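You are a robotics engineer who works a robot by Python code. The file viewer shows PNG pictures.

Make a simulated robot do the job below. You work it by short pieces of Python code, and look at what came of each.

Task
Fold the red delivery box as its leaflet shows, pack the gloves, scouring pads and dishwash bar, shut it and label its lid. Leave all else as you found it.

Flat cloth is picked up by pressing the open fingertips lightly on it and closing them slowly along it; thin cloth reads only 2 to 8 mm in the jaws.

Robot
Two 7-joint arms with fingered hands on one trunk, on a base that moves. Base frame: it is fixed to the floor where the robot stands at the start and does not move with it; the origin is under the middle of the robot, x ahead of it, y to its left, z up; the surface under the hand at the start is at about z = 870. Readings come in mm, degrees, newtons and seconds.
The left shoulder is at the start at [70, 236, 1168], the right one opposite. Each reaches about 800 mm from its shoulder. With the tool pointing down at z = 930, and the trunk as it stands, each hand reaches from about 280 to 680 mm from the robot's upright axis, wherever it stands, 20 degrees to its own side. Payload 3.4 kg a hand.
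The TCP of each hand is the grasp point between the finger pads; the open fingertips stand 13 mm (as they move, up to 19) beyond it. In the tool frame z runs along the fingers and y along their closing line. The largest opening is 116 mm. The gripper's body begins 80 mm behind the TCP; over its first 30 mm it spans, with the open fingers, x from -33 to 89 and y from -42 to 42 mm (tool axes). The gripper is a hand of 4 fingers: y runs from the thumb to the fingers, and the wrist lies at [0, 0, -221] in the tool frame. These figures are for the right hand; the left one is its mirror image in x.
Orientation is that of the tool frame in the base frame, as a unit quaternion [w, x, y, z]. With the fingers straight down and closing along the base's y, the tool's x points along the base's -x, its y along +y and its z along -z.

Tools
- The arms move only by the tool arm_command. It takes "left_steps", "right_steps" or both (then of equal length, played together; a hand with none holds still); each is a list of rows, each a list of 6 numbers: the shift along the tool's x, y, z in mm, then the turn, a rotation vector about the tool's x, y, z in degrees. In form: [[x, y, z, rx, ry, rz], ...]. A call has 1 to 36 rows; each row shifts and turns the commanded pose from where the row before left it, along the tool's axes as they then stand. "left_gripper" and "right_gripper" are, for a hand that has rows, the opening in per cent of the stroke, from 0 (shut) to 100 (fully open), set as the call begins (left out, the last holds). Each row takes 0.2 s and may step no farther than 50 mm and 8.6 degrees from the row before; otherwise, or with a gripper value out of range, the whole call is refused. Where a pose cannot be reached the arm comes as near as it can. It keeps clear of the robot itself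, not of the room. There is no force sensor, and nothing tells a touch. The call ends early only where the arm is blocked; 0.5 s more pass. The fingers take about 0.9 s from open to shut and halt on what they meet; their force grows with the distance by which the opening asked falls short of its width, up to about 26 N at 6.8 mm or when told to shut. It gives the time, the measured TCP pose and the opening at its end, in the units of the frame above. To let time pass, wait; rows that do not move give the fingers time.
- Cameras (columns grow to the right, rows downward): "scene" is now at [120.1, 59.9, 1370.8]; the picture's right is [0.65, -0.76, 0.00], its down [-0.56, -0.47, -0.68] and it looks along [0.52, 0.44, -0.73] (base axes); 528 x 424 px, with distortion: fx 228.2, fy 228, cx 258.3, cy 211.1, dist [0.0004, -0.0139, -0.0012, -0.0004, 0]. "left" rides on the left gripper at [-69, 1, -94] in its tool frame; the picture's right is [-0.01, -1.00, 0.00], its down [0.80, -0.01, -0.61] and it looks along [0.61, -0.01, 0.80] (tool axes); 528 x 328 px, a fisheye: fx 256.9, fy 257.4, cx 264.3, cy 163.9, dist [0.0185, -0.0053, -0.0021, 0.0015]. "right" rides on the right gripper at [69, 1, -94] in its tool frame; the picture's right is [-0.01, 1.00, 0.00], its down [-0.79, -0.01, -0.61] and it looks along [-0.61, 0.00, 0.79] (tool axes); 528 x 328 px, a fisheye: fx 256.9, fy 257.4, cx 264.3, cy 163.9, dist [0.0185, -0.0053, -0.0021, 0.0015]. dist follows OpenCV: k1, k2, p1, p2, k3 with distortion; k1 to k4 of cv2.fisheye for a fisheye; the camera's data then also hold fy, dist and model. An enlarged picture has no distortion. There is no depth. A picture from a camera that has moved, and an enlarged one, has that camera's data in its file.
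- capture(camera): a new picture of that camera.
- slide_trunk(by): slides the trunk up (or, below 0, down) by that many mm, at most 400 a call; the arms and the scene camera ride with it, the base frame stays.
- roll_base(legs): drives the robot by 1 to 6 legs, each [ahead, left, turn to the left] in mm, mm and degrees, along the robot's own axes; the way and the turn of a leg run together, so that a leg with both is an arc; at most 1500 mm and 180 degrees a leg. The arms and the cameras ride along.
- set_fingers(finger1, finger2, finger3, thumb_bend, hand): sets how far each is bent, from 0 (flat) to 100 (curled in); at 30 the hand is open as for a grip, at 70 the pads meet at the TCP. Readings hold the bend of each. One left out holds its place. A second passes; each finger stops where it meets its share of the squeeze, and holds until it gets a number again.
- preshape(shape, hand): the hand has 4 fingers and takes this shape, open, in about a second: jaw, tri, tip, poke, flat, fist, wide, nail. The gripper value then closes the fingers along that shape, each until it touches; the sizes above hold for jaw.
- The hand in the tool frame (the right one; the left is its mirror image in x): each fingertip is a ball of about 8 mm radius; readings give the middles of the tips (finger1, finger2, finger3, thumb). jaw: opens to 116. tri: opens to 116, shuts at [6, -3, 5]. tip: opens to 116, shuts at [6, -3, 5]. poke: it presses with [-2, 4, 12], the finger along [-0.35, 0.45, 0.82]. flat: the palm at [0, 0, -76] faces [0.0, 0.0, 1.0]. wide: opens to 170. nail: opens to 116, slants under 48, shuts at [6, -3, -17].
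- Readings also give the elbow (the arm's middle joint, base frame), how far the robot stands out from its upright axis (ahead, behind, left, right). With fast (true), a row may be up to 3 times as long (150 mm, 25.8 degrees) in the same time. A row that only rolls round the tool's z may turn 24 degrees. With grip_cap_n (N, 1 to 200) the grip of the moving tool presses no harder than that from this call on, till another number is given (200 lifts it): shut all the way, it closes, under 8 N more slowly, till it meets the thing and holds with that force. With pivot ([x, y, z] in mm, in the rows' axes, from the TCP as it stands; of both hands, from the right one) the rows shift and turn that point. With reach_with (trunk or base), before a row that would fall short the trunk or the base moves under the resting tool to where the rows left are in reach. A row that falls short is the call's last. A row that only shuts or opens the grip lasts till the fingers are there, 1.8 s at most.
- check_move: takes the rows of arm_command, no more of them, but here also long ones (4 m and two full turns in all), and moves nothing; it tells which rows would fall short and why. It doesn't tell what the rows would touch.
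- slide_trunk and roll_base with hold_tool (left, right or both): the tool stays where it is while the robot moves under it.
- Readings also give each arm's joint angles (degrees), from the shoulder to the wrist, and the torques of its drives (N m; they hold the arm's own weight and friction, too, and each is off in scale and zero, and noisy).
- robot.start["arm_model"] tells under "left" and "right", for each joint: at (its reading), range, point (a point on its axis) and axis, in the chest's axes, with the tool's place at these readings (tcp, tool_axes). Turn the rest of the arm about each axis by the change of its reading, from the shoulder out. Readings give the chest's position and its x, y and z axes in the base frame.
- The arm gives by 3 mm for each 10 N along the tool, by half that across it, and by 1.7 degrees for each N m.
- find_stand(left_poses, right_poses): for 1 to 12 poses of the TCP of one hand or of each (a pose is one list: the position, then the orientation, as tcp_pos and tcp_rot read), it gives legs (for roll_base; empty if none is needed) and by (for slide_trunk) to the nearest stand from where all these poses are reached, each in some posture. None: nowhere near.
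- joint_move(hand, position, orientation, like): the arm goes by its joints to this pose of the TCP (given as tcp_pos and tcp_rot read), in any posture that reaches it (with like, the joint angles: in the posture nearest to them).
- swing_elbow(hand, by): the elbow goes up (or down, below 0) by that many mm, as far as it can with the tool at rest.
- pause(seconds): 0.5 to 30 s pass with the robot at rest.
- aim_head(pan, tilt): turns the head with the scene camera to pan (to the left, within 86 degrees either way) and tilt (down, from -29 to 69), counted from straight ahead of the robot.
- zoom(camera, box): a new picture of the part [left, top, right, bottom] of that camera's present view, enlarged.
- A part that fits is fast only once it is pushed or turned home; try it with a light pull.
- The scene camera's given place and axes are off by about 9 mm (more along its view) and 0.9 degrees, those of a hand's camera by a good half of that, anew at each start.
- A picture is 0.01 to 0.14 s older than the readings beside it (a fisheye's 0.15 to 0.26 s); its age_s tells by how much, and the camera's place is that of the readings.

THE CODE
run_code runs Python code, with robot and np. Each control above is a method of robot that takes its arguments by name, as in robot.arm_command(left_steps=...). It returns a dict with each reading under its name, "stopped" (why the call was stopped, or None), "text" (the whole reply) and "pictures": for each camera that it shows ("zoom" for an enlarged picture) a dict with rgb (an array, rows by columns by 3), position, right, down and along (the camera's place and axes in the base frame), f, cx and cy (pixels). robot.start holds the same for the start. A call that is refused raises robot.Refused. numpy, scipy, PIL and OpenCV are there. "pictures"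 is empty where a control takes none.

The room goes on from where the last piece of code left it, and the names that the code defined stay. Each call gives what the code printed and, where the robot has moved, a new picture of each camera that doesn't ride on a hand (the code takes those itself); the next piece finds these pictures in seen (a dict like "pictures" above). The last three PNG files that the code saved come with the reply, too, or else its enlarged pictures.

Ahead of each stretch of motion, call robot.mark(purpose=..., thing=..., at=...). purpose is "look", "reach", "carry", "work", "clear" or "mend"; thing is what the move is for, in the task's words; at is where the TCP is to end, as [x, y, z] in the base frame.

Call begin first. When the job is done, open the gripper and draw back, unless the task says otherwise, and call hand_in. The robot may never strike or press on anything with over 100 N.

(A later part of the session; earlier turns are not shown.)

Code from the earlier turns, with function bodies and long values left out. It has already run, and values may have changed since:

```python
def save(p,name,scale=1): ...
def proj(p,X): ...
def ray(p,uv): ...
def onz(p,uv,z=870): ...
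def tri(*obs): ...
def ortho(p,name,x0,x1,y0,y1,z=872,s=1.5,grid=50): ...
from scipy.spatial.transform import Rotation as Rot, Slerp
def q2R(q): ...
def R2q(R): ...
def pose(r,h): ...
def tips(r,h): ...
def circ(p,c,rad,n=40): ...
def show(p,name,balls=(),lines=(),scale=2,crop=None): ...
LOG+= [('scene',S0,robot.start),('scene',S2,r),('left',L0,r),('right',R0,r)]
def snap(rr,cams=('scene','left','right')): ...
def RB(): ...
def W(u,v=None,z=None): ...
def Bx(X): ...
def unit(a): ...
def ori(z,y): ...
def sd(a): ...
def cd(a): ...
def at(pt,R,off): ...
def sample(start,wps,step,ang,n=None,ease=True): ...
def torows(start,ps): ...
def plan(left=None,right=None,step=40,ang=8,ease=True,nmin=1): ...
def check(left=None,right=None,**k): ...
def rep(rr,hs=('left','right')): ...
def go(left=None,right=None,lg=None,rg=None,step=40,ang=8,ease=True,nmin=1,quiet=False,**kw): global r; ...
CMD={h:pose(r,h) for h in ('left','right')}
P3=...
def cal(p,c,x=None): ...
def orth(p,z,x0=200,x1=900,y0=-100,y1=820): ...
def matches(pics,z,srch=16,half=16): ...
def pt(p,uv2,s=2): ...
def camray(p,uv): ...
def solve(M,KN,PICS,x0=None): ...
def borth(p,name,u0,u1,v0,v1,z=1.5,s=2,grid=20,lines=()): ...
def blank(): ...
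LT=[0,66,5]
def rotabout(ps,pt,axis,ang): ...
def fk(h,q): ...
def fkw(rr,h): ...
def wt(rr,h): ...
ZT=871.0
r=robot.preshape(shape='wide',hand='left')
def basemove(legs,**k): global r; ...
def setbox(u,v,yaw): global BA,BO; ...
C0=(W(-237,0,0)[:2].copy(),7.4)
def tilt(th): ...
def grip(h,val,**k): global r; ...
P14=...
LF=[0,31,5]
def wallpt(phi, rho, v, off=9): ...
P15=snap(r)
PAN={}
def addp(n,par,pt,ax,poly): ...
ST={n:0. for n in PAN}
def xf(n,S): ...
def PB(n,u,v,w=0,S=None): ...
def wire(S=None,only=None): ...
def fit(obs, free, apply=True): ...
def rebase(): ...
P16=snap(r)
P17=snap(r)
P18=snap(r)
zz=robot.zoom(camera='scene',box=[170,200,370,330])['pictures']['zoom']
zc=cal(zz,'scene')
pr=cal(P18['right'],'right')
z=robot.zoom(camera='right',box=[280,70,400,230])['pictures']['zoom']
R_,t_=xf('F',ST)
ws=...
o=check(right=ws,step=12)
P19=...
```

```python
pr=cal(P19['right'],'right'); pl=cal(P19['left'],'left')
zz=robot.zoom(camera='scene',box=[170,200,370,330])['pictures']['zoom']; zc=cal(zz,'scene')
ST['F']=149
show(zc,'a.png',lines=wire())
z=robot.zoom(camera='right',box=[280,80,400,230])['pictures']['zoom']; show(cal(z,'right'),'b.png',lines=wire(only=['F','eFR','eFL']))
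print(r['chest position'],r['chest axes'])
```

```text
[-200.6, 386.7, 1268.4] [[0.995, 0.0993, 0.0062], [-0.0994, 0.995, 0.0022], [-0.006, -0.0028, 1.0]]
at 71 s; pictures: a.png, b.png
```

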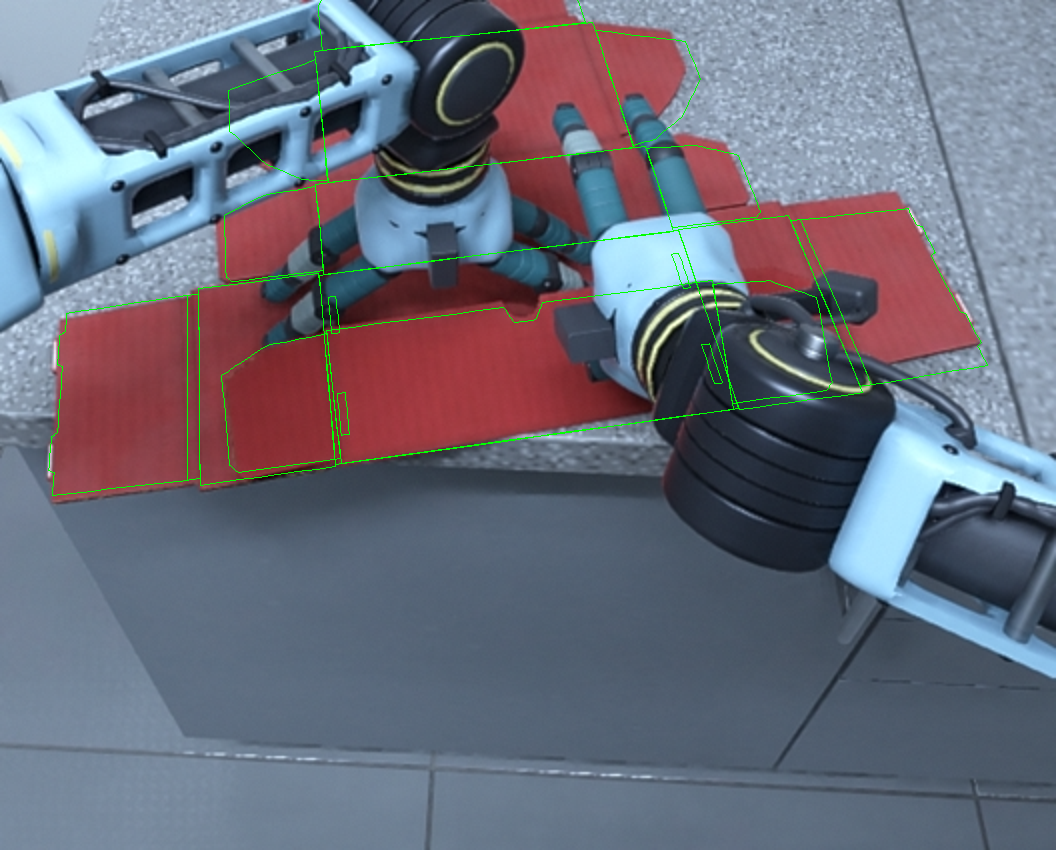

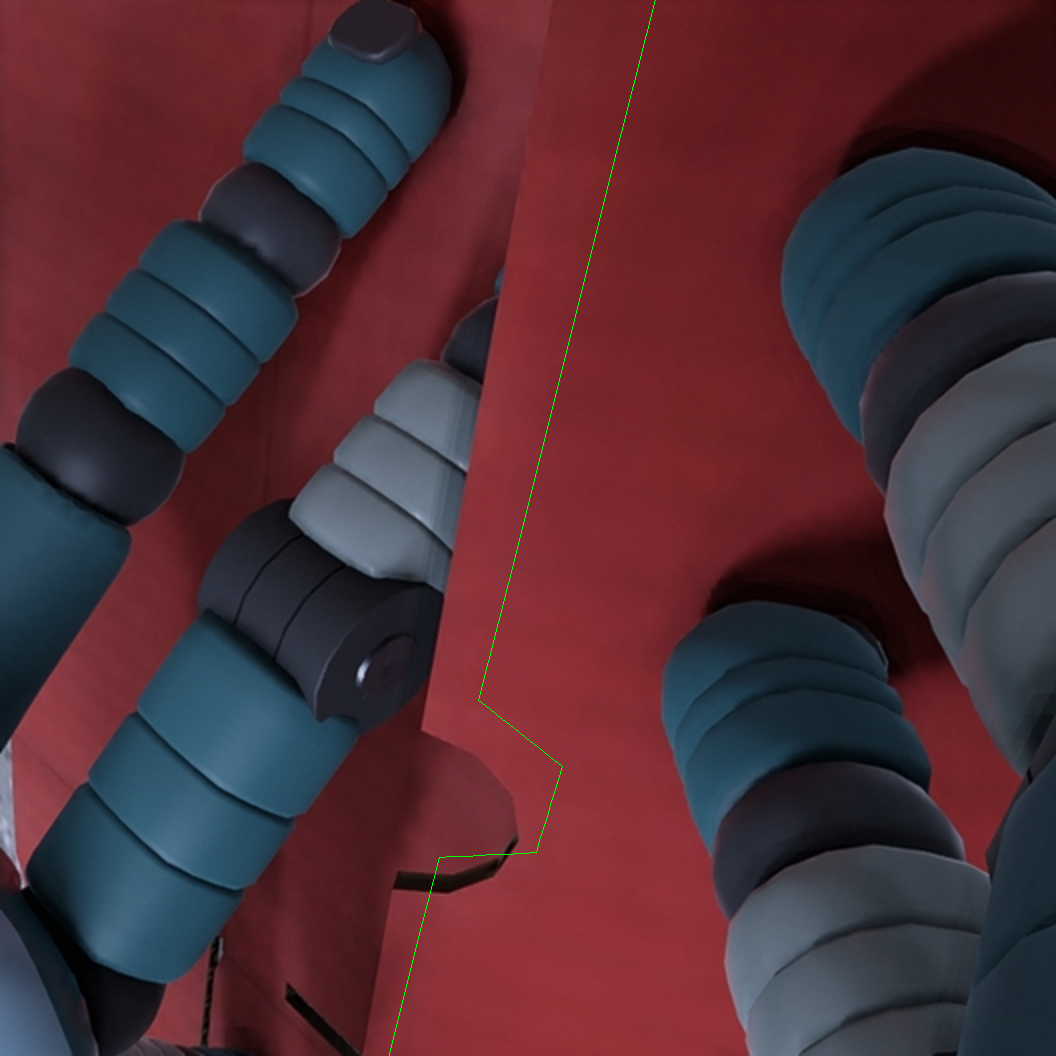

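```python
zr=cal(z,'right')
fit([(zc,(51,503),2,'iL',-58,263),(zc,(61,318),2,'iL',58,263),(zc,(980,342),2,'iR',-58,-263),(zc,(895,192),2,'iR',58,-263),(zc,(673,35),2,'fR',229,-164),(zc,(222,378),2,'eFL',-118,169),(zr,(423,731),2,'F',-135,-11),(zr,(394,888),2,'F',-135,11),(pr,(703,20),2,'base',20,-106)][:8],['u','v','yaw','F'])
R_,t_=xf('F',ST); print([(R_.T@(Bx(x)-t_)).round(1) for x in tips(r,'right')],[(R_.T@(Bx(x)-t_)).round(1) for x in tips(r,'left')])
robot.mark(purpose='clear',thing='front wall of the red delivery box',at=[float(x) for x in W(-85,-60,115)])
go(right=[at(wallpt(140,54,-50),tilt(63),LT),at(wallpt(115,55,-50),tilt(67),LT),at(wallpt(90,55,-52),tilt(70),LT),at(wallpt(60,60,-60,12),tilt(72),LT)],step=16)
P20=snap(r)
zz=robot.zoom(camera='scene',box=[170,200,370,330])['pictures']['zoom']; zc=cal(zz,'scene')
ST['F']=71
show(zc,'a.png',lines=wire()); show(cal(P20['right'],'right'),'b.png',lines=wire(only=['F','eFR','eFL']))
```

```text
{'u': 4.6, 'v': 0.4, 'yaw': 1.9, 'F': 142.2} res [1.8 0.9 1.8 0.9 2.4 0.9 0.3 0.2]
[array([-109.6,  -67.5,   -6.7]), array([-110.4,  -29.5,   -6.8]), array([-227.8,  -29.8,  -51.8]), array([-227.6,  -67.8,  -51.3])] [array([-157.1,  135.9,   65.7]), array([-128.2,  137.6,   42.4]), array([-121.8,  -51.3,   38.7]), array([-152.1,  -51.8,   59.5])]
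t 74.1 rows 10
right tcp [-87.6 -58.2 110. ] err [ 0.2  1.8 -1.3] [ 0.  -0.   0.4] w 116.1 bend [30.0, 30.0, 30.0, 28.0] 
   tips [[-102.5, -77.0, 44.9], [-103.2, -39.5, 46.3], [-63.1, -39.2, 171.7], [-62.2, -77.2, 171.2]] 
   q [22.4, 46.5, -75.0, 129.8, -37.5, -64.8, -97.8] tau [5.76, 2.45, 5.28, 4.37, -0.84, 0.17, 0.09]
at 74 s; pictures: scene, a.png, b.png
```

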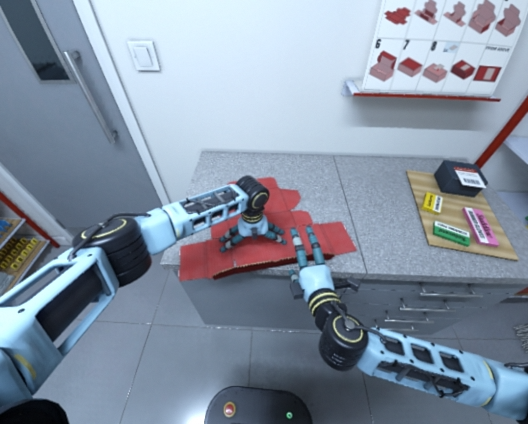

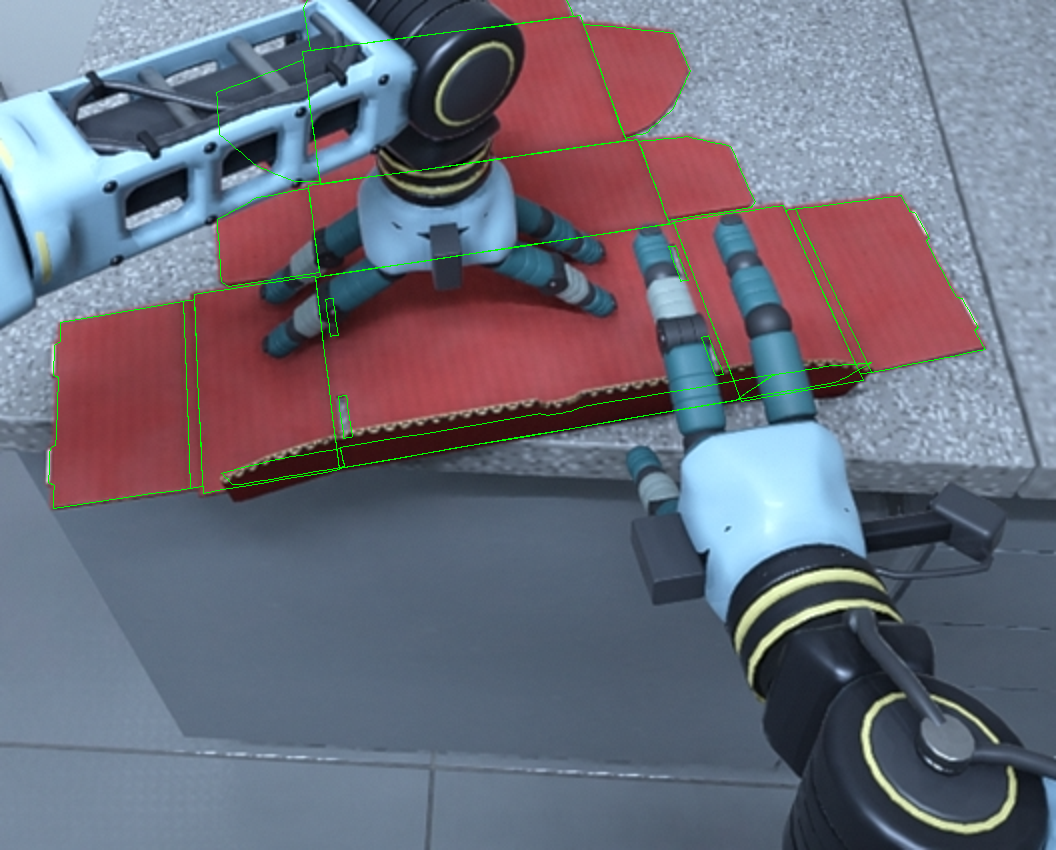

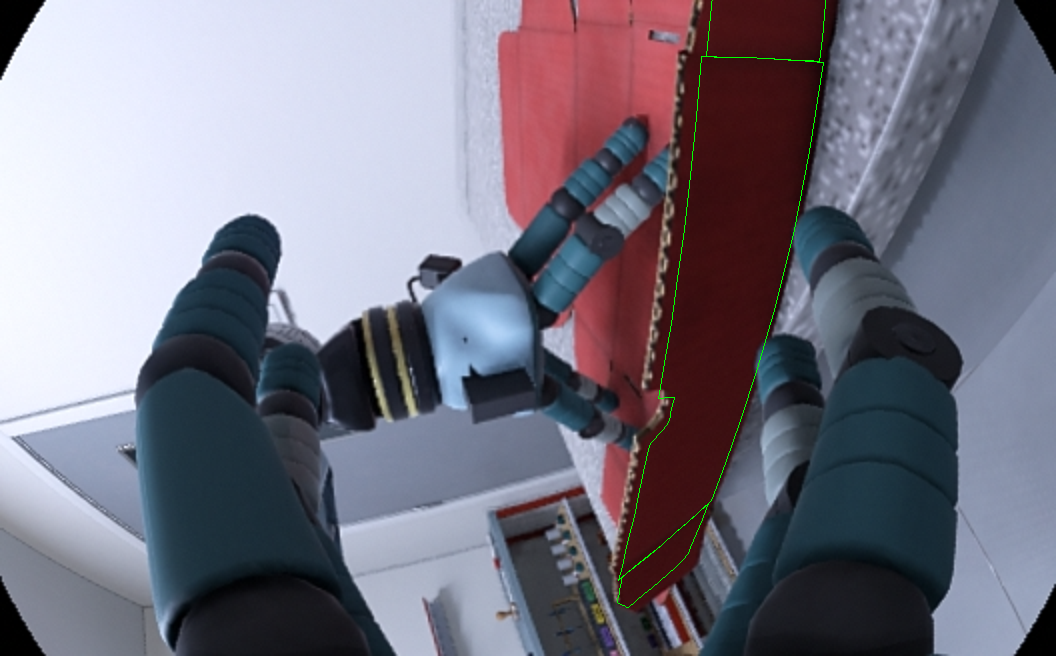

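```python
pr=cal(P20['right'],'right')
z1=cal(robot.zoom(camera='scene',box=[200,245,260,290])['pictures']['zoom'],'scene')
z2=cal(robot.zoom(camera='scene',box=[295,235,355,280])['pictures']['zoom'],'scene')
ST['F']=77; ST['eFL']=-10; ST['eFR']=-10
show(z1,'a.png',lines=wire(only=['F','eFR','eFL']));show(z2,'b.png',lines=wire(only=['F','eFR','eFL'])); show(pr,'c.png',lines=wire(only=['F','eFR','eFL']))
```

```text
at 74 s; pictures: a.png, b.png, c.png
```

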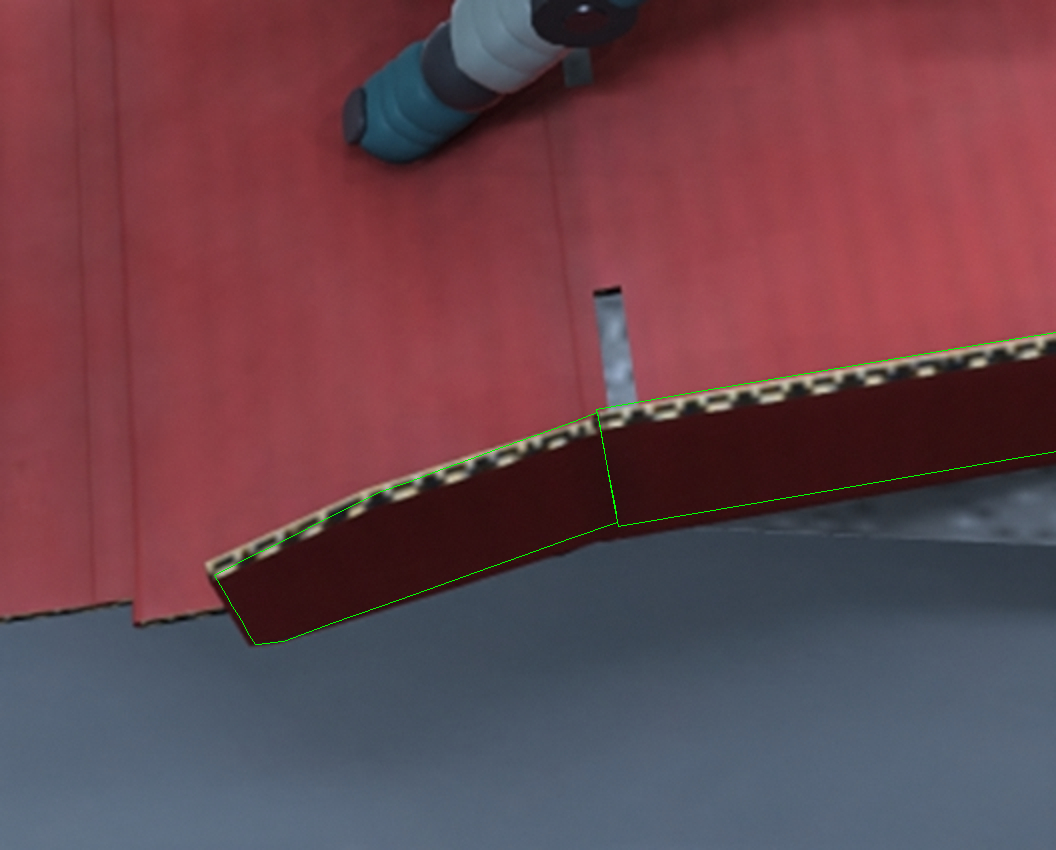

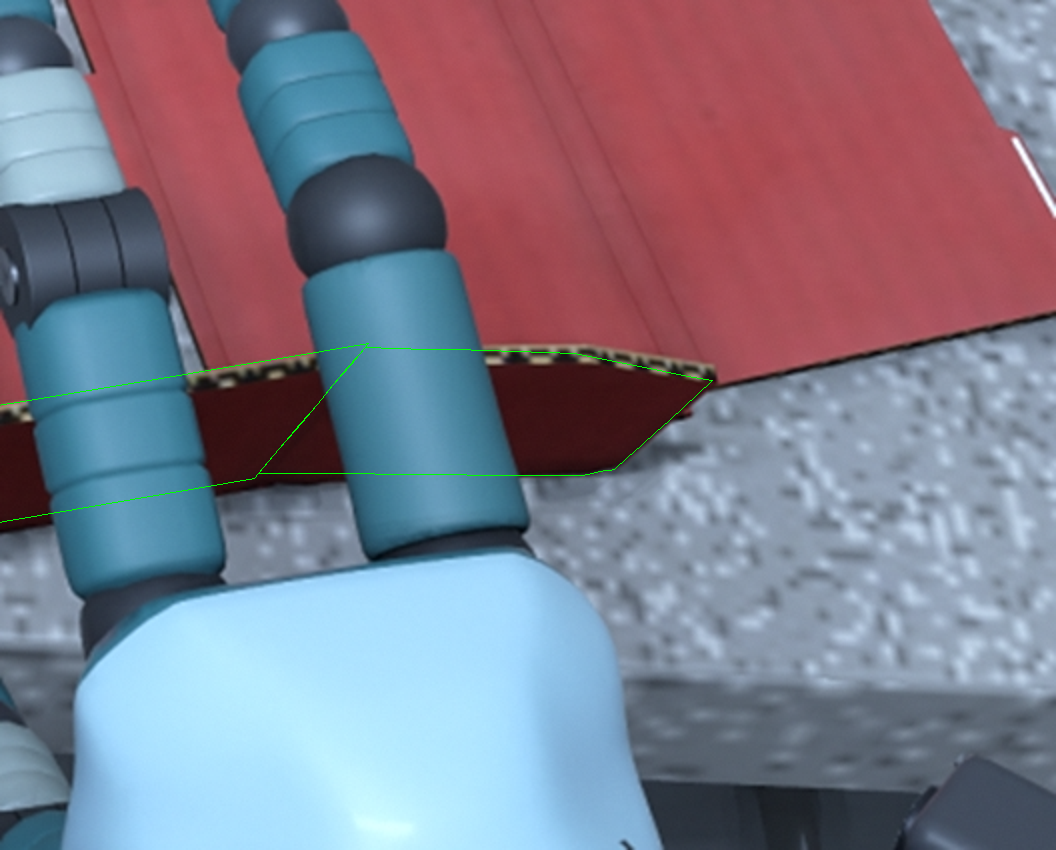

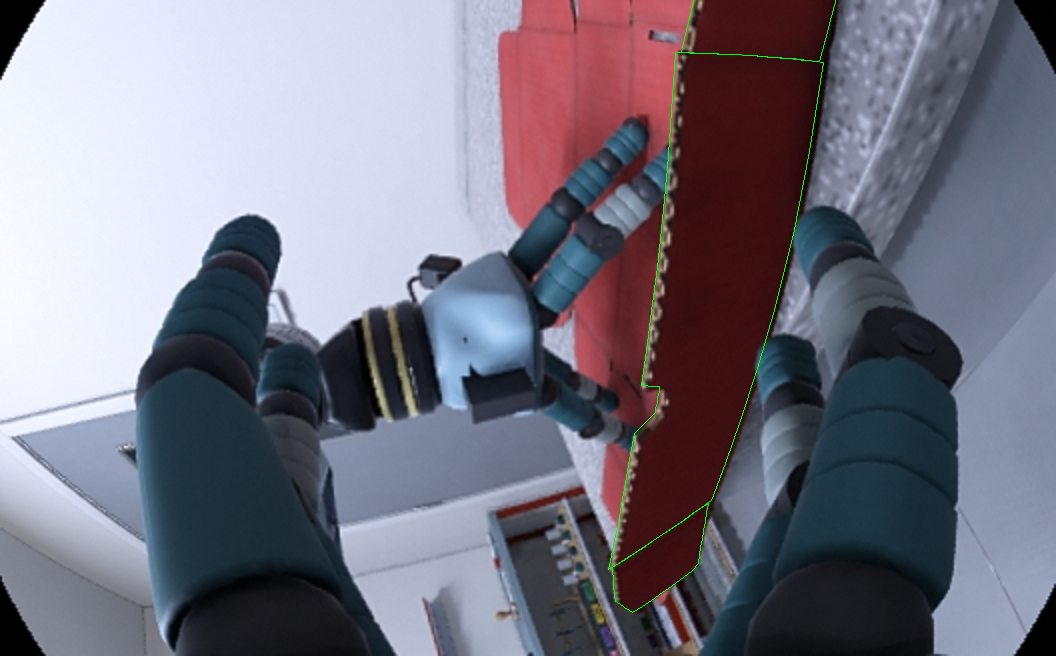

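```python
ST['F']=76.; rebase()
def intool(p,c,rr,uv,x):
    q=cal(p,c); P,R=pose(rr,c); o=R.T@(q['position']-P); d=R.T@ray(q,pt(None,uv)); return o+d*(x-o[0])/d[0]
def rd(p): return [x[2] for x in LOG if x[1] is p][0]
for nm,p,c,uv,x in [('30',P3['right'],'right',(912,340),30),('54',P16['right'],'right',(890,325),30),('71',P14['right'],'right',(787,308),30),('48',P3['left'],'left',(135,360),-30),('0',P14['left'],'left',(72,392),-30)]:
    print(nm,intool(p,c,rd(p),uv,x).round(1),rd(p)[c+'_fingertips'][0])
# camera body, block and wrist of the right hand from the scene zoom at P15 (hand level, seen from above)
RS=[]
for c,p,rr in LOG:
    if not any(rr is x for x in RS): RS.append(rr)
def feats(rr,h):
    A,P,p,R=fkw(rr,h); g=np.array([0,0,1.]); X=np.zeros((7,6))
    el=P[3]; wr=p-221*R[:,2]; sh=P[1]
    pts=[(sh+el)/2,el,(el+wr)/2,wr,wr+120*R[:,2],wr+120*R[:,2]+60*R[:,0]*(1 if h=='right' else -1)]; lastj=[2,2,4,4,6,6]
    for k,(c,lj) in enumerate(zip(pts,lastj)):
        for j in range(lj+1): X[j,k]=A[j]@np.cross(c-P[j],g)/1000
    return X
free=[rr for rr in RS if rr['clock'] not in (15.6,17.0,20.8,22.0,47.4,55.1,63.4,70.5)]
print([rr['clock'] for rr in free])
def gfit(free,h):
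    X=np.concatenate([np.hstack([feats(rr,h),np.eye(7)]) for rr in free]); y=np.concatenate([rr[h+'_joint torques'] for rr in free]); w=np.tile([1/.5,1/.5,1/.3,1/.3,1/.06,1/.06,1/.04],len(free))
    s=np.linalg.lstsq(np.vstack([X*w[:,None],0.02*np.eye(13)]),np.concatenate([y*w,np.zeros(13)]),rcond=None)[0]; print(s.round(2),(y-X@s).reshape(-1,7).std(0).round(2)); return s
GM={'right':gfit(free,'right')}
def force(rr,h,point=None):
    res=np.array(rr[h+'_joint torques'])-np.hstack([feats(rr,h),np.eye(7)])@GM[h]
    A,P,p,R=fkw(rr,h); c=p if point is None else p+R@np.array(point)
    J=np.array([np.cross(A[j],c-P[j])/1000 for j in range(7)]); w=np.array([1/.5,1/.5,1/.35,1/.3,1/.08,1/.08,1/.05])
    F=np.linalg.lstsq(J*w[:,None],res*w,rcond=None)[0]; return (F@RB()).round(1)
for p,o in ((P15,LF),(P16,LF),(P17,LF),(P18,LF),(P19,LT),(P20,LT)): print(rd(p['right'])['clock'],force(rd(p['right']),'right',o))
```

```text
box [322.5 447. ] 20.8 counter edge u at v=-230,0,230: [-122.5, -67.6, -12.7]
30 [ 30.   49.  -49.1] [18.5, 65.3, 5.2]
54 [ 30.   45.8 -47.1] [19.3, 30.3, 4.6]
71 [ 30.   32.7 -42.5] [19.0, 6.7, 5.9]
48 [-30.   49.6 -45.6] [-18.9, 39.6, 5.0]
0 [-30.   58.5 -53.1] [-19.5, 94.7, -14.0]
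[0.0, 3.0, 6.0, 7.8, 13.9, 18.3, 23.6, 27.8, 31.4, 34.7, 40.7, 57.0, 65.3, 74.1]
[ 6.8  13.51 13.1   4.28  5.96  0.48  0.07  0.92  1.71 -0.37 -0.24  0.06
  0.13] [0.23 0.36 0.14 0.15 0.03 0.04 0.02]
55.1 [3.7 1.3 2.1]
57.0 [ 0.3  0.  -0.3]
63.4 [ 4.1  0.3 -1.5]
65.3 [-0.   0.1  0.1]
70.5 [ 18.9   5.5 -36.1]
74.1 [-0.2  0.1  0.3]
at 74 s; pictures: none, as the robot has not moved
```

```python
from matplotlib.path import Path as MPath
```

```text
Traceback (most recent call last):
  File "code48", line 2, in <module>
    from matplotlib.path import Path as MPath
ModuleNotFoundError: No module named 'matplotlib'
at 74 s; pictures: none, as the robot has not moved
```

```python
BB=[0,15,30,48,54,70]; TY=[93,81,66,40,31,8]; TZ=[-12,-1,5,5,5,5]; KY=[63,58,54,53,49.4,35.5]; KZ=[-50,-48,-46,-43,-43,-39]
def bend_of(gap): return float(np.interp(gap/2+8,TY[::-1],BB[::-1]))
def tipat(b): return np.interp(b,BB,TY),np.interp(b,BB,TZ)
def hand_spheres(h,b):
    b=[b]*4 if np.isscalar(b) else b; m=1 if h=='right' else -1; S=[]
    for i,(sx,sy) in enumerate([(1,1),(-1,1),(-1,-1),(1,-1)]):
        T=np.array([19*sx*m,sy*np.interp(b[i],BB,TY),np.interp(b[i],BB,TZ)]); K=np.array([19*sx*m,sy*np.interp(b[i],BB,KY),np.interp(b[i],BB,KZ)]); B=np.array([19*sx*m,sy*29,-80.])
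        S.append(('tip%d'%(i+1),T,8))
        for t in np.linspace(.15,1,7): S.append(('fin%d'%(i+1),T+(K-T)*t,8.5+3*t))
        for t in np.linspace(.2,1,5): S.append(('prox%d'%(i+1),K+(B-K)*t,11))
    for x in (-23,0,23):
        for y in (-32,-11,11,32):
            for z in (-87,-102,-117): S.append(('body',np.array([x,y,z],float),11))
    for z in (-92,-105,-118): S.append(('block',np.array([-44*m,0,z],float),10))
    for x in (42,55): S.append(('cam',np.array([x*m,0,-112.]),8))
    for x,z in ((72,-102),(80,-112),(84,-100)): S.append(('cam',np.array([x*m,0,z],float),15))
    S.append(('wrist',np.array([0,0,-150.]),38)); S.append(('wrist',np.array([0,0,-185.]),45)); S.append(('wrist',np.array([0,0,-221.]),56))
    return S
def polydist(Q,poly):
    P=np.array(poly,float); A=P; Bq=np.roll(P,-1,0); d=Bq-A
    t=np.clip(np.einsum('nmk,mk->nm',Q[:,None,:2]-A,d)/np.sum(d*d,1),0,1)
    e=np.linalg.norm(Q[:,None,:2]-(A+t[...,None]*d),axis=-1).min(1)
    x,y=Q[:,0:1],Q[:,1:2]
    cr=((A[:,1]>y)!=(Bq[:,1]>y))&(x<(Bq[:,0]-A[:,0])*(y-A[:,1])/np.where(d[:,1]==0,1e-9,d[:,1])+A[:,0])
    return np.hypot(np.where(cr.sum(1)%2==1,0,e),Q[:,2])
def wsph(h,ps,b):
    S=hand_spheres(h,b); C=np.array([s[1] for s in S])@ps[1].T+ps[0]; return [s[0] for s in S],C,np.array([s[2] for s in S],float)
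def clear(h,ps,b,S=None,thr=6,other=None,pr=True):
    S=ST if S is None else S; N,C,Rr=wsph(h,ps,b); Cb=Bx(C); out={}
    def add(name,d):
        for n,x in zip(N,d):
            if x<thr: out[(n,name)]=min(out.get((n,name),99),round(float(x),1))
    for n,p in PAN.items():
        R,t=xf(n,S); add(n,polydist((Cb-t)@R,p['poly'])-Rr-1.1)
    e=(C[:,:2]-C0[0])@np.array([cd(C0[1]),sd(C0[1])]); z=C[:,2]-ZT
    add('counter',np.where((e>0)&(z<0),np.maximum(z,-e),np.hypot(np.minimum(e,0),np.maximum(z,0)))-Rr)
    if other is not None:
        N2,C2,R2=wsph(*other); add('otherhand',(np.linalg.norm(C[:,None]-C2,axis=-1)-R2).min(1)-Rr)
    if pr: print(h,{a+'/'+b_:v for (a,b_),v in out.items()})
    return out
def onpanel(n,pt_,z,y,off,S=None):
    R,t=xf(n,ST if S is None else S); z=unit(z); y=np.array(y,float); y=unit(y-z*(y@z)); Q=RB()@R@np.stack([np.cross(y,z),y,z],1)
    return (W(R@np.array(pt_,float)+t)-Q@np.array(off,float),Q)
def lifted(g,**k):
    S=dict(ST); S.update(k); S['pitch']=g; S['u']=324-324*cd(g); S['z']=324*sd(g); return S
def Rfront(S,back=0): return onpanel('F',[-121-back,-35,0],[1,0,-0.12],[0,0,-1],[0,0,5],S)
def Lear(S,back=0):
    z=np.array([-sd(15),-cd(15),-np.tan(np.radians(9))]); S=dict(S); S['eBL']=0
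    return onpanel('B',np.array([109,118,0])-unit(z)*back,z,[0,0,-1],[0,0,5],S)
S1_=lifted(18)
clear('right',Rfront(ST),54); clear('left',Lear(S1_,70),58,S1_); clear('left',Lear(S1_),58,S1_); clear('right',Rfront(S1_),70,S1_)
def midstate(s):
    S=dict(ST); g=18*(1-s); S['pitch']=g; zb=261*sd(18)*(1-s**1.5); S['z']=zb+63*sd(g); S['u']=(324-324*cd(18))*(1-s); S['B']=65*s**0.9; return S
for s_ in (0.25,0.5,0.75,1):
    S=midstate(s_); print(s_,PB('tuck',324,0,S=S).round()); clear('left',Lear(S),70,S,other=('right',Rfront(S),70))
for b in (90,105,115):
    S=dict(ST); S['B']=b; print(b); clear('left',Lear(S),70,S)
```

```text
right {}
left {}
left {}
right {'tip1/F': -1.2, 'fin1/F': 1.2, 'tip2/F': -1.2, 'fin2/F': 1.2, 'tip3/F': -1.2, 'fin3/F': 2.8, 'tip4/F': -1.2, 'fin4/F': 2.8}
0.25 [333.   0.  95.]
left {'tip1/B': -0.1, 'fin1/B': 5.6, 'tip3/B': 5.0, 'tip4/B': -1.0, 'fin4/B': 5.0, 'tip4/lid': 5.8, 'tip1/eBL': -1.2, 'fin1/eBL': 0.9, 'tip2/eBL': -1.2, 'fin2/eBL': 0.9, 'tip3/eBL': -1.2, 'fin3/eBL': 3.0, 'tip4/eBL': -1.2, 'fin4/eBL': 3.0, 'tip1/fL': 4.8, 'fin1/fL': 5.4, 'tip4/fL': 5.0}
0.5 [305.   0. 167.]
left {'tip1/B': -0.1, 'fin1/B': 5.6, 'tip3/B': 5.0, 'tip4/B': -1.0, 'fin4/B': 5.0, 'tip4/lid': 5.8, 'tip1/eBL': -1.2, 'fin1/eBL': 0.9, 'tip2/eBL': -1.2, 'fin2/eBL': 0.9, 'tip3/eBL': -1.2, 'fin3/eBL': 3.0, 'tip4/eBL': -1.2, 'fin4/eBL': 3.0, 'tip1/fL': 4.8, 'fin1/fL': 5.4, 'tip4/fL': 5.0}
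0.75 [249.   0. 216.]
left {'tip1/B': -0.1, 'fin1/B': 5.6, 'tip3/B': 5.0, 'tip4/B': -1.0, 'fin4/B': 5.0, 'tip4/lid': 5.8, 'tip1/eBL': -1.2, 'fin1/eBL': 0.9, 'tip2/eBL': -1.2, 'fin2/eBL': 0.9, 'tip3/eBL': -1.2, 'fin3/eBL': 3.0, 'tip4/eBL': -1.2, 'fin4/eBL': 3.0, 'tip1/fL': 4.8, 'fin1/fL': 5.4, 'tip4/fL': 5.0}
1 [173.   0. 238.]
left {'tip1/B': -0.1, 'fin1/B': 5.6, 'tip3/B': 5.0, 'tip4/B': -1.0, 'fin4/B': 5.0, 'tip4/lid': 5.8, 'tip1/eBL': -1.2, 'fin1/eBL': 0.9, 'tip2/eBL': -1.2, 'fin2/eBL': 0.9, 'tip3/eBL': -1.2, 'fin3/eBL': 3.0, 'tip4/eBL': -1.2, 'fin4/eBL': 3.0, 'tip1/fL': 4.8, 'fin1/fL': 5.4, 'tip4/fL': 5.0}
90
left {'tip1/B': -0.1, 'fin1/B': 5.6, 'tip3/B': 5.0, 'tip4/B': -1.0, 'fin4/B': 5.0, 'tip4/lid': 5.8, 'tip1/eBL': -1.2, 'fin1/eBL': 0.9, 'tip2/eBL': -1.2, 'fin2/eBL': 0.9, 'tip3/eBL': -1.2, 'fin3/eBL': 3.0, 'tip4/eBL': -1.2, 'fin4/eBL': 3.0, 'tip1/fL': 4.8, 'fin1/fL': 5.4, 'tip4/fL': 5.0}
105
left {'tip1/B': -0.1, 'fin1/B': 5.6, 'tip3/B': 5.0, 'tip4/B': -1.0, 'fin4/B': 5.0, 'tip4/lid': 5.8, 'tip1/eBL': -1.2, 'fin1/eBL': 0.9, 'tip2/eBL': -1.2, 'fin2/eBL': 0.9, 'tip3/eBL': -1.2, 'fin3/eBL': 3.0, 'tip4/eBL': -1.2, 'fin4/eBL': 3.0, 'tip1/fL': 4.8, 'fin1/fL': 5.4, 'tip4/fL': 5.0}
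115
left {'tip1/B': -0.1, 'fin1/B': 5.6, 'tip3/B': 5.0, 'tip4/B': -1.0, 'fin4/B': 5.0, 'tip4/lid': 5.8, 'tip1/eBL': -1.2, 'fin1/eBL': 0.9, 'tip2/eBL': -1.2, 'fin2/eBL': 0.9, 'tip3/eBL': -1.2, 'fin3/eBL': 3.0, 'tip4/eBL': -1.2, 'fin4/eBL': 3.0, 'fin3/oL': 3.6, 'tip1/fL': 4.8, 'fin1/fL': 5.4, 'tip4/fL': 5.0, 'fin3/counter': 5.9}
at 74 s; pictures: none, as the robot has not moved
```

```python
hd=r['robot x, y, heading'][2]; OFF=np.array([-80*cd(hd),-80*sd(hd),70])
def sh(ps,o=None): return (ps[0]+(OFF if o is None else o),ps[1])
def withB(b,**k): S=dict(ST); S['B']=b; S.update(k); return S
Lseq=[(CMD['left'][0]+[0,0,50],CMD['left'][1]),sh(Lear(S1_,75)),sh(Lear(S1_))]+[sh(Lear(midstate(s_))) for s_ in (.33,.66,1)]+[sh(Lear(withB(b))) for b in (85,112)]
check(left=Lseq)
Rseq=[(CMD['right'][0]+[-15,0,40],CMD['right'][1]),sh(Rfront(ST,40)),sh(Rfront(ST)),sh(Rfront(S1_)),sh(Rfront(midstate(1)))]
check(right=Rseq)
def squeeze_pose(pitch=32,v=-101,z=52,u=0,sg=-1):
    zt=[0,-sg*cd(pitch),-sd(pitch)]
    R=ori(zt,[-1,0,0]) if sg<0 else ori(zt,[-1,0,0])
    return R
Rq=ori([0,cd(32),-sd(32)],[1,0,0]); print((RB().T@Rq).round(2))
```

```text
37 rows: every row is in reach
left fingertips at the last pose, as now bent (base frame): [[303.0, 620.0, 1044.0], [313.0, 633.0, 1010.0], [164.0, 544.0, 932.0], [154.0, 530.0, 966.0]]
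20 rows: every row is in reach
right fingertips at the last pose, as now bent (base frame): [[129.0, 338.0, 990.0], [115.0, 373.0, 990.0], [238.0, 421.0, 1006.0], [251.0, 385.0, 1006.0]]
[[ 0.    1.   -0.  ]
 [ 0.53  0.    0.85]
 [ 0.85  0.   -0.53]]
at 74 s; pictures: scene
```

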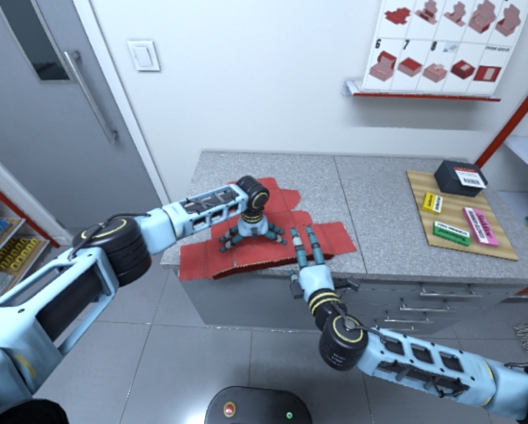

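```python
def sq(phi,pitch,v,rho,camup,active,bpark=0,show_=True,hand='right'):
    S=withB(phi,F=phi); uu=63+rho*cd(phi)+9.2*sd(phi); z=1.2+rho*sd(phi)-9.2*cd(phi)
    b=float(np.interp(uu,TY[::-1],BB[::-1])); R=ori([0,cd(pitch),-sd(pitch)],[1 if camup else -1,0,0])
    xs=(19 if camup else -19)*(1 if active=='up' else -1)
    bb=[b if (sx*19==xs) else (b if bpark is None else bpark) for sx in (1,-1,-1,1)]
    ps=at([0,v,z],R,[xs,0,tipat(b)[1]]); o=clear('right',ps,bb,S,thr=1,pr=False)
    print(phi,pitch,'camup' if camup else 'camdn',active,round(b),round(z),{a+'/'+c:x for (a,c),x in o.items() if not(a.startswith('tip') and c in 'FB' and x>-2)})
    return ps
for pitch in (20,30):
  for camup,act,pk in ((False,'up',0),(True,'up',0),(True,'lo',None),(True,'lo',0)):
    for phi in (90,115,138): sq(phi,pitch,-102,55 if act=='up' else 50,camup,act,pk)
```

```text
90 20 camdn up 24 56 {'fin2/F': -3.4, 'fin3/B': -3.4, 'fin1/eFR': -11.1, 'fin2/eFR': -10.8, 'fin3/eBR': -11.0, 'fin4/eBR': -12.6, 'prox4/eBR': -5.2, 'cam/iR': -15.0, 'cam/counter': -20.5}
115 20 camdn up 42 55 {'fin2/F': 0.9, 'fin3/B': 0.9, 'fin1/eFR': -7.1, 'prox1/eFR': -7.9, 'fin2/eFR': 0.9, 'fin3/eBR': 1.0, 'prox4/eBR': -1.9, 'cam/iR': -15.4, 'cam/counter': -20.9}
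138 20 camdn up 56 45 {'fin1/eFR': -2.9, 'prox1/eFR': -4.3, 'cam/iR': -10.8, 'cam/counter': -31.0}
90 20 camup up 24 56 {'fin4/F': -3.4, 'fin1/B': -3.4, 'fin3/eFR': -11.1, 'fin4/eFR': -10.8, 'fin1/eBR': -11.0, 'fin2/eBR': -12.6, 'prox2/eBR': -5.2}
115 20 camup up 42 55 {'fin4/F': 0.9, 'fin1/B': 0.9, 'fin3/eFR': -7.1, 'prox3/eFR': -7.9, 'fin4/eFR': 0.9, 'fin1/eBR': 1.0, 'prox2/eBR': -1.9, 'cam/fR': -0.2}
138 20 camup up 56 45 {'fin3/eFR': -2.9, 'prox3/eFR': -4.3}
90 20 camup lo 24 51 {'fin3/F': -3.4, 'fin2/B': -3.4, 'tip1/lid': 0.1, 'fin1/lid': -6.1, 'fin3/eFR': -10.8, 'fin2/eBR': -11.0, 'fin1/fR': -11.0, 'prox1/fR': 0.6}
115 20 camup lo 41 50 {'fin3/F': 0.6, 'fin2/B': 0.6, 'fin3/eFR': -0.3, 'prox3/eFR': -2.0, 'fin2/eBR': 0.7, 'body/fR': -1.4}
138 20 camup lo 53 41 {'tip4/lid': -2.0, 'fin4/lid': -3.5, 'fin4/fR': -5.8, 'prox4/fR': -10.0}
90 20 camup lo 24 51 {'fin3/F': -3.4, 'fin2/B': -3.4, 'fin3/eFR': -10.8, 'fin2/eBR': -11.0, 'fin1/fR': -12.6, 'prox1/fR': -5.3}
115 20 camup lo 41 50 {'fin3/F': 0.6, 'fin2/B': 0.6, 'fin3/eFR': -0.3, 'prox3/eFR': -2.0, 'fin2/eBR': 0.7, 'body/fR': -1.4}
138 20 camup lo 53 41 {'prox4/fR': -10.4}
90 30 camdn up 24 56 {'fin2/F': -4.2, 'fin3/B': -4.2, 'fin1/eFR': -11.6, 'fin2/eFR': -10.7, 'fin3/eBR': -11.0, 'fin4/eBR': -12.6, 'prox4/eBR': -4.8, 'cam/iR': 1.0, 'fin3/fR': 0.1}
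115 30 camdn up 42 55 {'fin1/eFR': -2.4, 'prox1/eFR': -4.3, 'cam/iR': 0.9, 'block/fR': -0.5}
138 30 camdn up 56 45 {'cam/iR': -9.2, 'prox2/fR': -6.2, 'cam/counter': -6.9}
90 30 camup up 24 56 {'fin4/F': -4.2, 'fin1/B': -4.2, 'fin3/eFR': -11.6, 'fin4/eFR': -10.7, 'fin1/eBR': -11.0, 'fin2/eBR': -12.6, 'prox2/eBR': -4.8, 'fin1/fR': 0.1}
115 30 camup up 42 55 {'fin3/eFR': -2.4, 'prox3/eFR': -4.3, 'cam/fR': -7.4}
138 30 camup up 56 45 {'prox4/fR': -6.2}
90 30 camup lo 24 51 {'fin3/F': -4.2, 'fin2/B': -4.2, 'tip1/lid': 0.1, 'fin1/lid': -8.9, 'fin3/eFR': -10.7, 'fin2/eBR': -11.0, 'fin1/fR': -11.0, 'prox1/fR': 0.6}
115 30 camup lo 41 50 {'body/fR': -3.6}
138 30 camup lo 53 41 {'tip4/lid': 0.1, 'fin4/lid': -4.3, 'prox3/fR': -4.0, 'fin4/fR': -9.4, 'prox4/fR': -9.8}
90 30 camup lo 24 51 {'fin3/F': -4.2, 'fin2/B': -4.2, 'fin3/eFR': -10.7, 'fin2/eBR': -11.0, 'fin1/fR': -12.6, 'prox1/fR': -5.3}
115 30 camup lo 41 50 {'body/fR': -3.6}
138 30 camup lo 53 41 {'prox3/fR': -4.0, 'fin4/fR': -3.1, 'prox4/fR': -9.4}
at 74 s; pictures: none, as the robot has not moved
```

```python
robot.mark(purpose='reach',thing='front wall and back wall of the red delivery box',at=[float(x) for x in Rfront(ST)[0]])
Lw=[(CMD['left'][0]+[0,0,60],CMD['left'][1]),sh(Lear(S1_,80))]
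Rw=[(CMD['right'][0]+[-12,0,35],CMD['right'][1]),sh(Rfront(ST,40))]
P=plan(Lw,Rw,step=35)
print(min([min(list(clear('left',a,0,thr=60,other=('right',b,30),pr=False).values())+[60]) for a,b in zip(P['left'][3:],P['right'][3:])]), min([min(list(clear('right',b,30,thr=60,pr=False).values())+[60]) for b in P['right']]))
go(left=[(CMD['left'][0]+[0,0,25],CMD['left'][1])],right=[(CMD['right'][0]+[-8,0,20],CMD['right'][1])],step=25,quiet=True)
go(left=Lw,right=Rw,step=35,lg=22,rg=40)
basemove([[80,0,0]])
def trunk(by,**k):
    global r
    z0=r['chest position'][2]; r=robot.slide_trunk(by=by,**k); dz=r['chest position'][2]-z0
    for h in CMD:
        if k.get('hold_tool') not in (h,'both'): CMD[h]=(CMD[h][0]+[0,0,dz],CMD[h][1])
    print('trunk',r['chest position'],r['stopped']); rep(r)
trunk(-70)
P21=snap(r)
zz=robot.zoom(camera='scene',box=[130,150,390,350])['pictures']['zoom']; zc=cal(zz,'scene')
show(zc,'a.png',lines=wire()); show(cal(P21['right'],'right'),'b.png',lines=wire()); show(cal(P21['left'],'left'),'c.png',lines=wire())
```

```text
27.6 25.1
t 79.7 rows 15
left tcp [ 66.4 220.5 143.1] err [-0.6  0.8 -0.5] [-0.3 -0.4  0. ] w 36.5 bend [57.0, 57.0, 57.0, 57.0] 
   tips [[75.9, 214.1, 113.0], [40.2, 224.4, 123.0], [55.1, 216.0, 174.2], [90.1, 207.0, 162.5]] 
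   q [44.8, 36.9, -37.1, 39.5, 135.5, -99.8, 91.7] tau [8.81, 6.68, 3.08, 4.43, 0.68, -0.14, -0.02]
right tcp [-164.9  -13.4  170. ] err [-0.3  1.  -1.3] [-0.2  0.1  0.4] w 46.6 bend [54.0, 54.0, 54.0, 54.0] 
   tips [[-194.6, -32.5, 162.8], [-195.6, 6.1, 161.6], [-134.0, 6.0, 169.7], [-133.6, -32.3, 169.1]] 
   q [56.1, 26.2, -61.0, 125.5, 62.9, -113.8, -111.7] tau [10.17, 0.24, 6.79, 1.39, -0.13, 0.02, 0.1]
base [-112.9  397.1    5.9] stopped None t 81.8
left tcp [145.2 199.8 140.5] err [ 0.3  5.6 -3.1] [-0.3  0.1 -0. ] w 36.5 bend [57.0, 57.0, 57.0, 57.0] 
   tips [[154.5, 193.5, 110.3], [118.9, 203.8, 120.6], [134.1, 195.4, 171.7], [169.0, 186.3, 159.7]] 
   q [44.6, 36.9, -37.1, 39.7, 135.6, -99.7, 92.1] tau [9.35, 6.12, 3.24, 4.32, 0.65, -0.16, 0.05]
right tcp [-88.1 -35.7 170.6] err [-1.3  4.1 -0.7] [-0.2  0.1  0.4] w 46.6 bend [54.0, 54.0, 54.0, 54.0] 
   tips [[-117.7, -54.9, 163.4], [-118.7, -16.3, 162.2], [-57.1, -16.3, 170.3], [-56.7, -54.6, 169.7]] 
   q [56.1, 26.2, -61.0, 125.4, 63.0, -113.8, -111.8] tau [9.34, 1.1, 6.47, 1.85, -0.2, 0.09, 0.17]
trunk [-109.7, 400.5, 1198.4] None
left tcp [145.5 199.8  73.4] err [ 0.6  5.6 -1.3] [-0.3  0.1 -0. ] w 36.5 bend [57.0, 57.0, 57.0, 57.0] 
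   tips [[154.8, 193.5, 43.2], [119.2, 203.8, 53.5], [134.4, 195.4, 104.6], [169.3, 186.3, 92.6]] 
   q [44.5, 36.9, -36.8, 39.8, 135.3, -99.8, 92.3] tau [8.89, 6.43, 3.42, 3.61, 0.59, -0.19, -0.01]
right tcp [-86.4 -34.6 101.1] err [ 0.4  5.2 -1.3] [-0.2  0.1  0.4] w 46.6 bend [54.0, 54.0, 54.0, 54.0] 
   tips [[-116.0, -53.7, 93.9], [-117.0, -15.1, 92.7], [-55.4, -15.2, 100.8], [-55.0, -53.5, 100.2]] 
   q [56.1, 26.1, -61.0, 125.3, 62.8, -113.9, -111.8] tau [9.17, 0.65, 6.29, 1.43, -0.27, 0.17, 0.12]
at 83 s; pictures: scene, a.png, b.png, c.png
```

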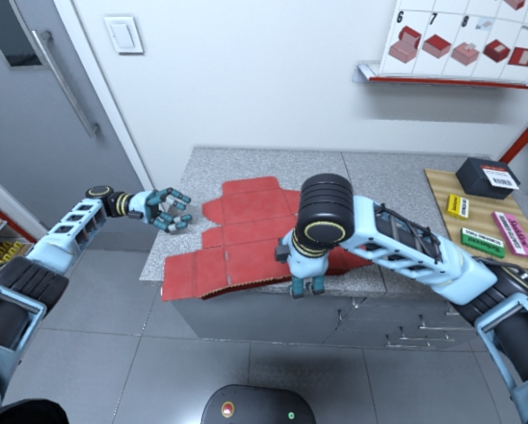

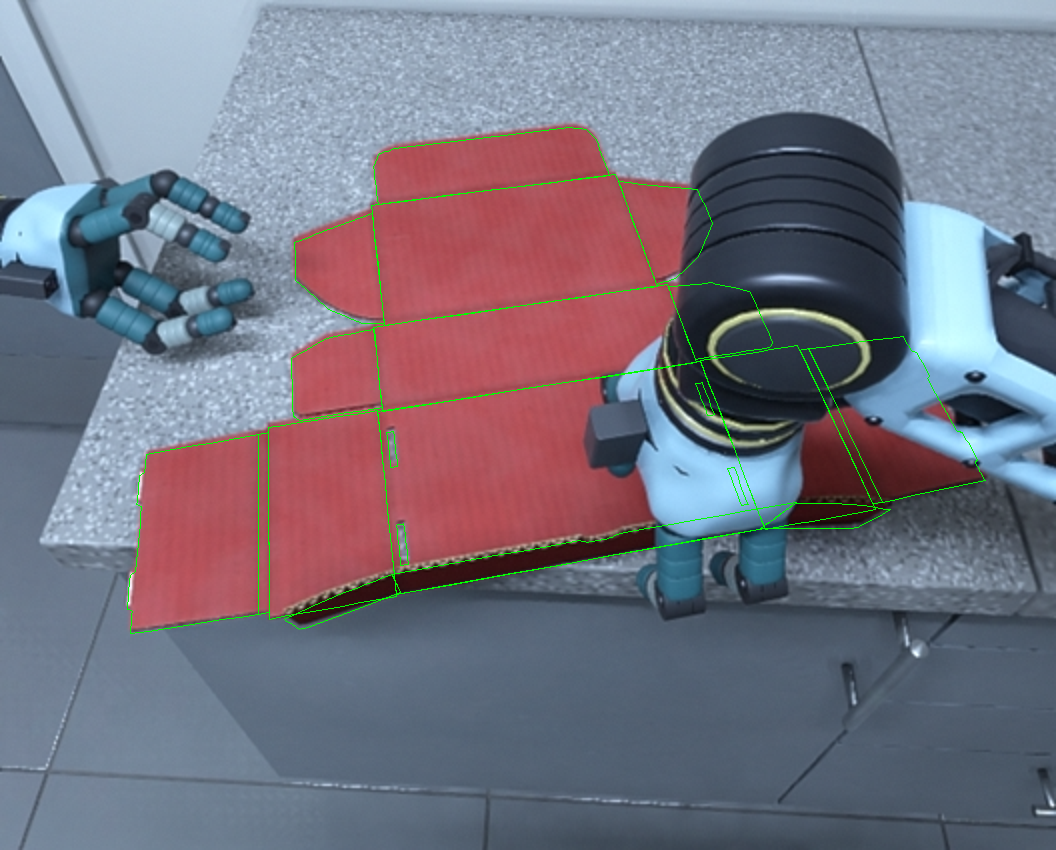

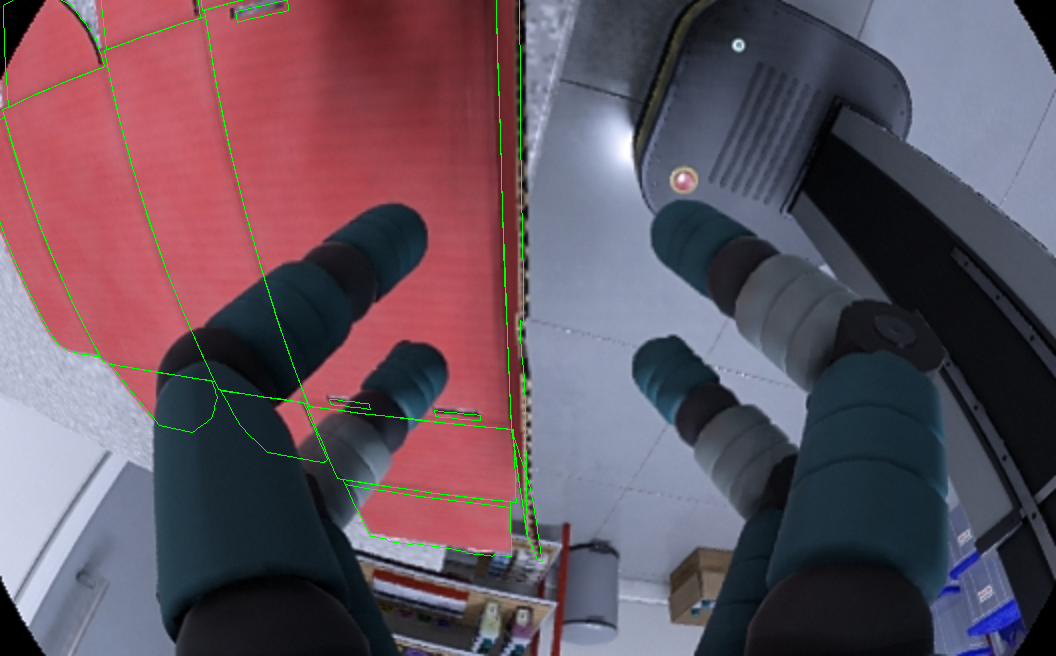

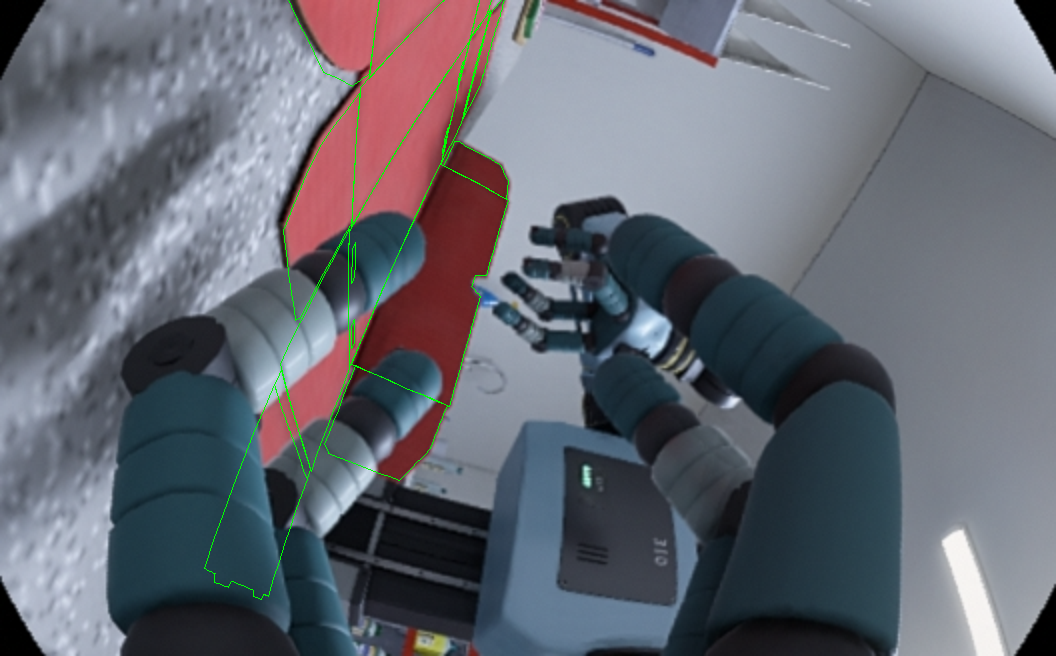

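```python
def resync(hs=('left','right'),k=1.0):
    for h in hs:
        p,R=pose(r,h); CMD[h]=(CMD[h][0]+k*(p-CMD[h][0]),CMD[h][1]@Rot.from_rotvec(k*Rot.from_matrix(CMD[h][1].T@R).as_rotvec()).as_matrix())
resync(k=0.9)
ST['F']=75.3; S1_=lifted(18)
up=[Rfront(lifted(g)) for g in (6,12,18)]
o=check(right=[Rfront(ST)]+up)
if 'short' not in o['text']:
    go(right=Rfront(ST),step=15)
    grip('right',0)
    robot.mark(purpose='work',thing='red delivery box blank, front lifted to free the back wall',at=[float(x) for x in up[-1][0]])
    go(right=up,step=20)
    P22=snap(r)
    zz=robot.zoom(camera='scene',box=[130,150,390,350])['pictures']['zoom']; zc=cal(zz,'scene')
    show(zc,'a.png',lines=wire(S1_)); show(cal(P22['left'],'left'),'c.png',lines=wire(S1_))
```

```text
6 rows: every row is in reach
right fingertips at the last pose, as now bent (base frame): [[274.0, 371.0, 1055.0], [261.0, 407.0, 1055.0], [318.0, 428.0, 1045.0], [331.0, 393.0, 1044.0]]
t 84.2 rows 3
right tcp [-80.8 -36.   62.3] err [-2.4 -1.   0. ] [-0.1  0.1 -0.2] w 46.6 bend [54.0, 54.0, 54.0, 54.0] 
   tips [[-110.5, -54.7, 54.8], [-111.1, -16.1, 53.6], [-49.6, -16.9, 62.4], [-49.6, -55.2, 61.7]] 
   q [62.5, 31.1, -73.5, 123.7, 63.2, -101.3, -109.7] tau [10.37, 1.18, 6.8, 1.66, -0.15, 0.15, 0.15]
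right tcp [-80.5 -35.8  62.2] err [-2.1 -0.8 -0.1] [-0.   0.  -0.2] w 0.3 bend [70.0, 70.0, 72.0, 71.0] 
   tips [[-87.9, -54.4, 57.7], [-88.2, -16.6, 56.4], [-75.4, -16.2, 59.4], [-76.7, -54.8, 59.4]] 
   q [62.4, 31.2, -73.4, 123.7, 63.2, -101.2, -109.8] tau [9.7, 1.41, 6.92, 1.79, -0.21, 0.03, 0.17]
t 88.7 rows 8
right tcp [-41.4 -35.1 183.3] err [-1.6 -0.1 -0.3] [-0.  -0.2 -0. ] w 0.3 bend [70.0, 70.0, 72.0, 71.0] 
   tips [[-51.1, -53.6, 181.1], [-50.6, -15.9, 180.1], [-37.5, -15.4, 179.1], [-37.9, -53.8, 180.1]] 
   q [95.2, 22.0, -82.8, 95.6, 104.4, -103.4, -119.1] tau [12.88, 1.01, 7.85, -0.72, 0.06, 0.06, 0.18]
at 89 s; pictures: scene, a.png, c.png
```

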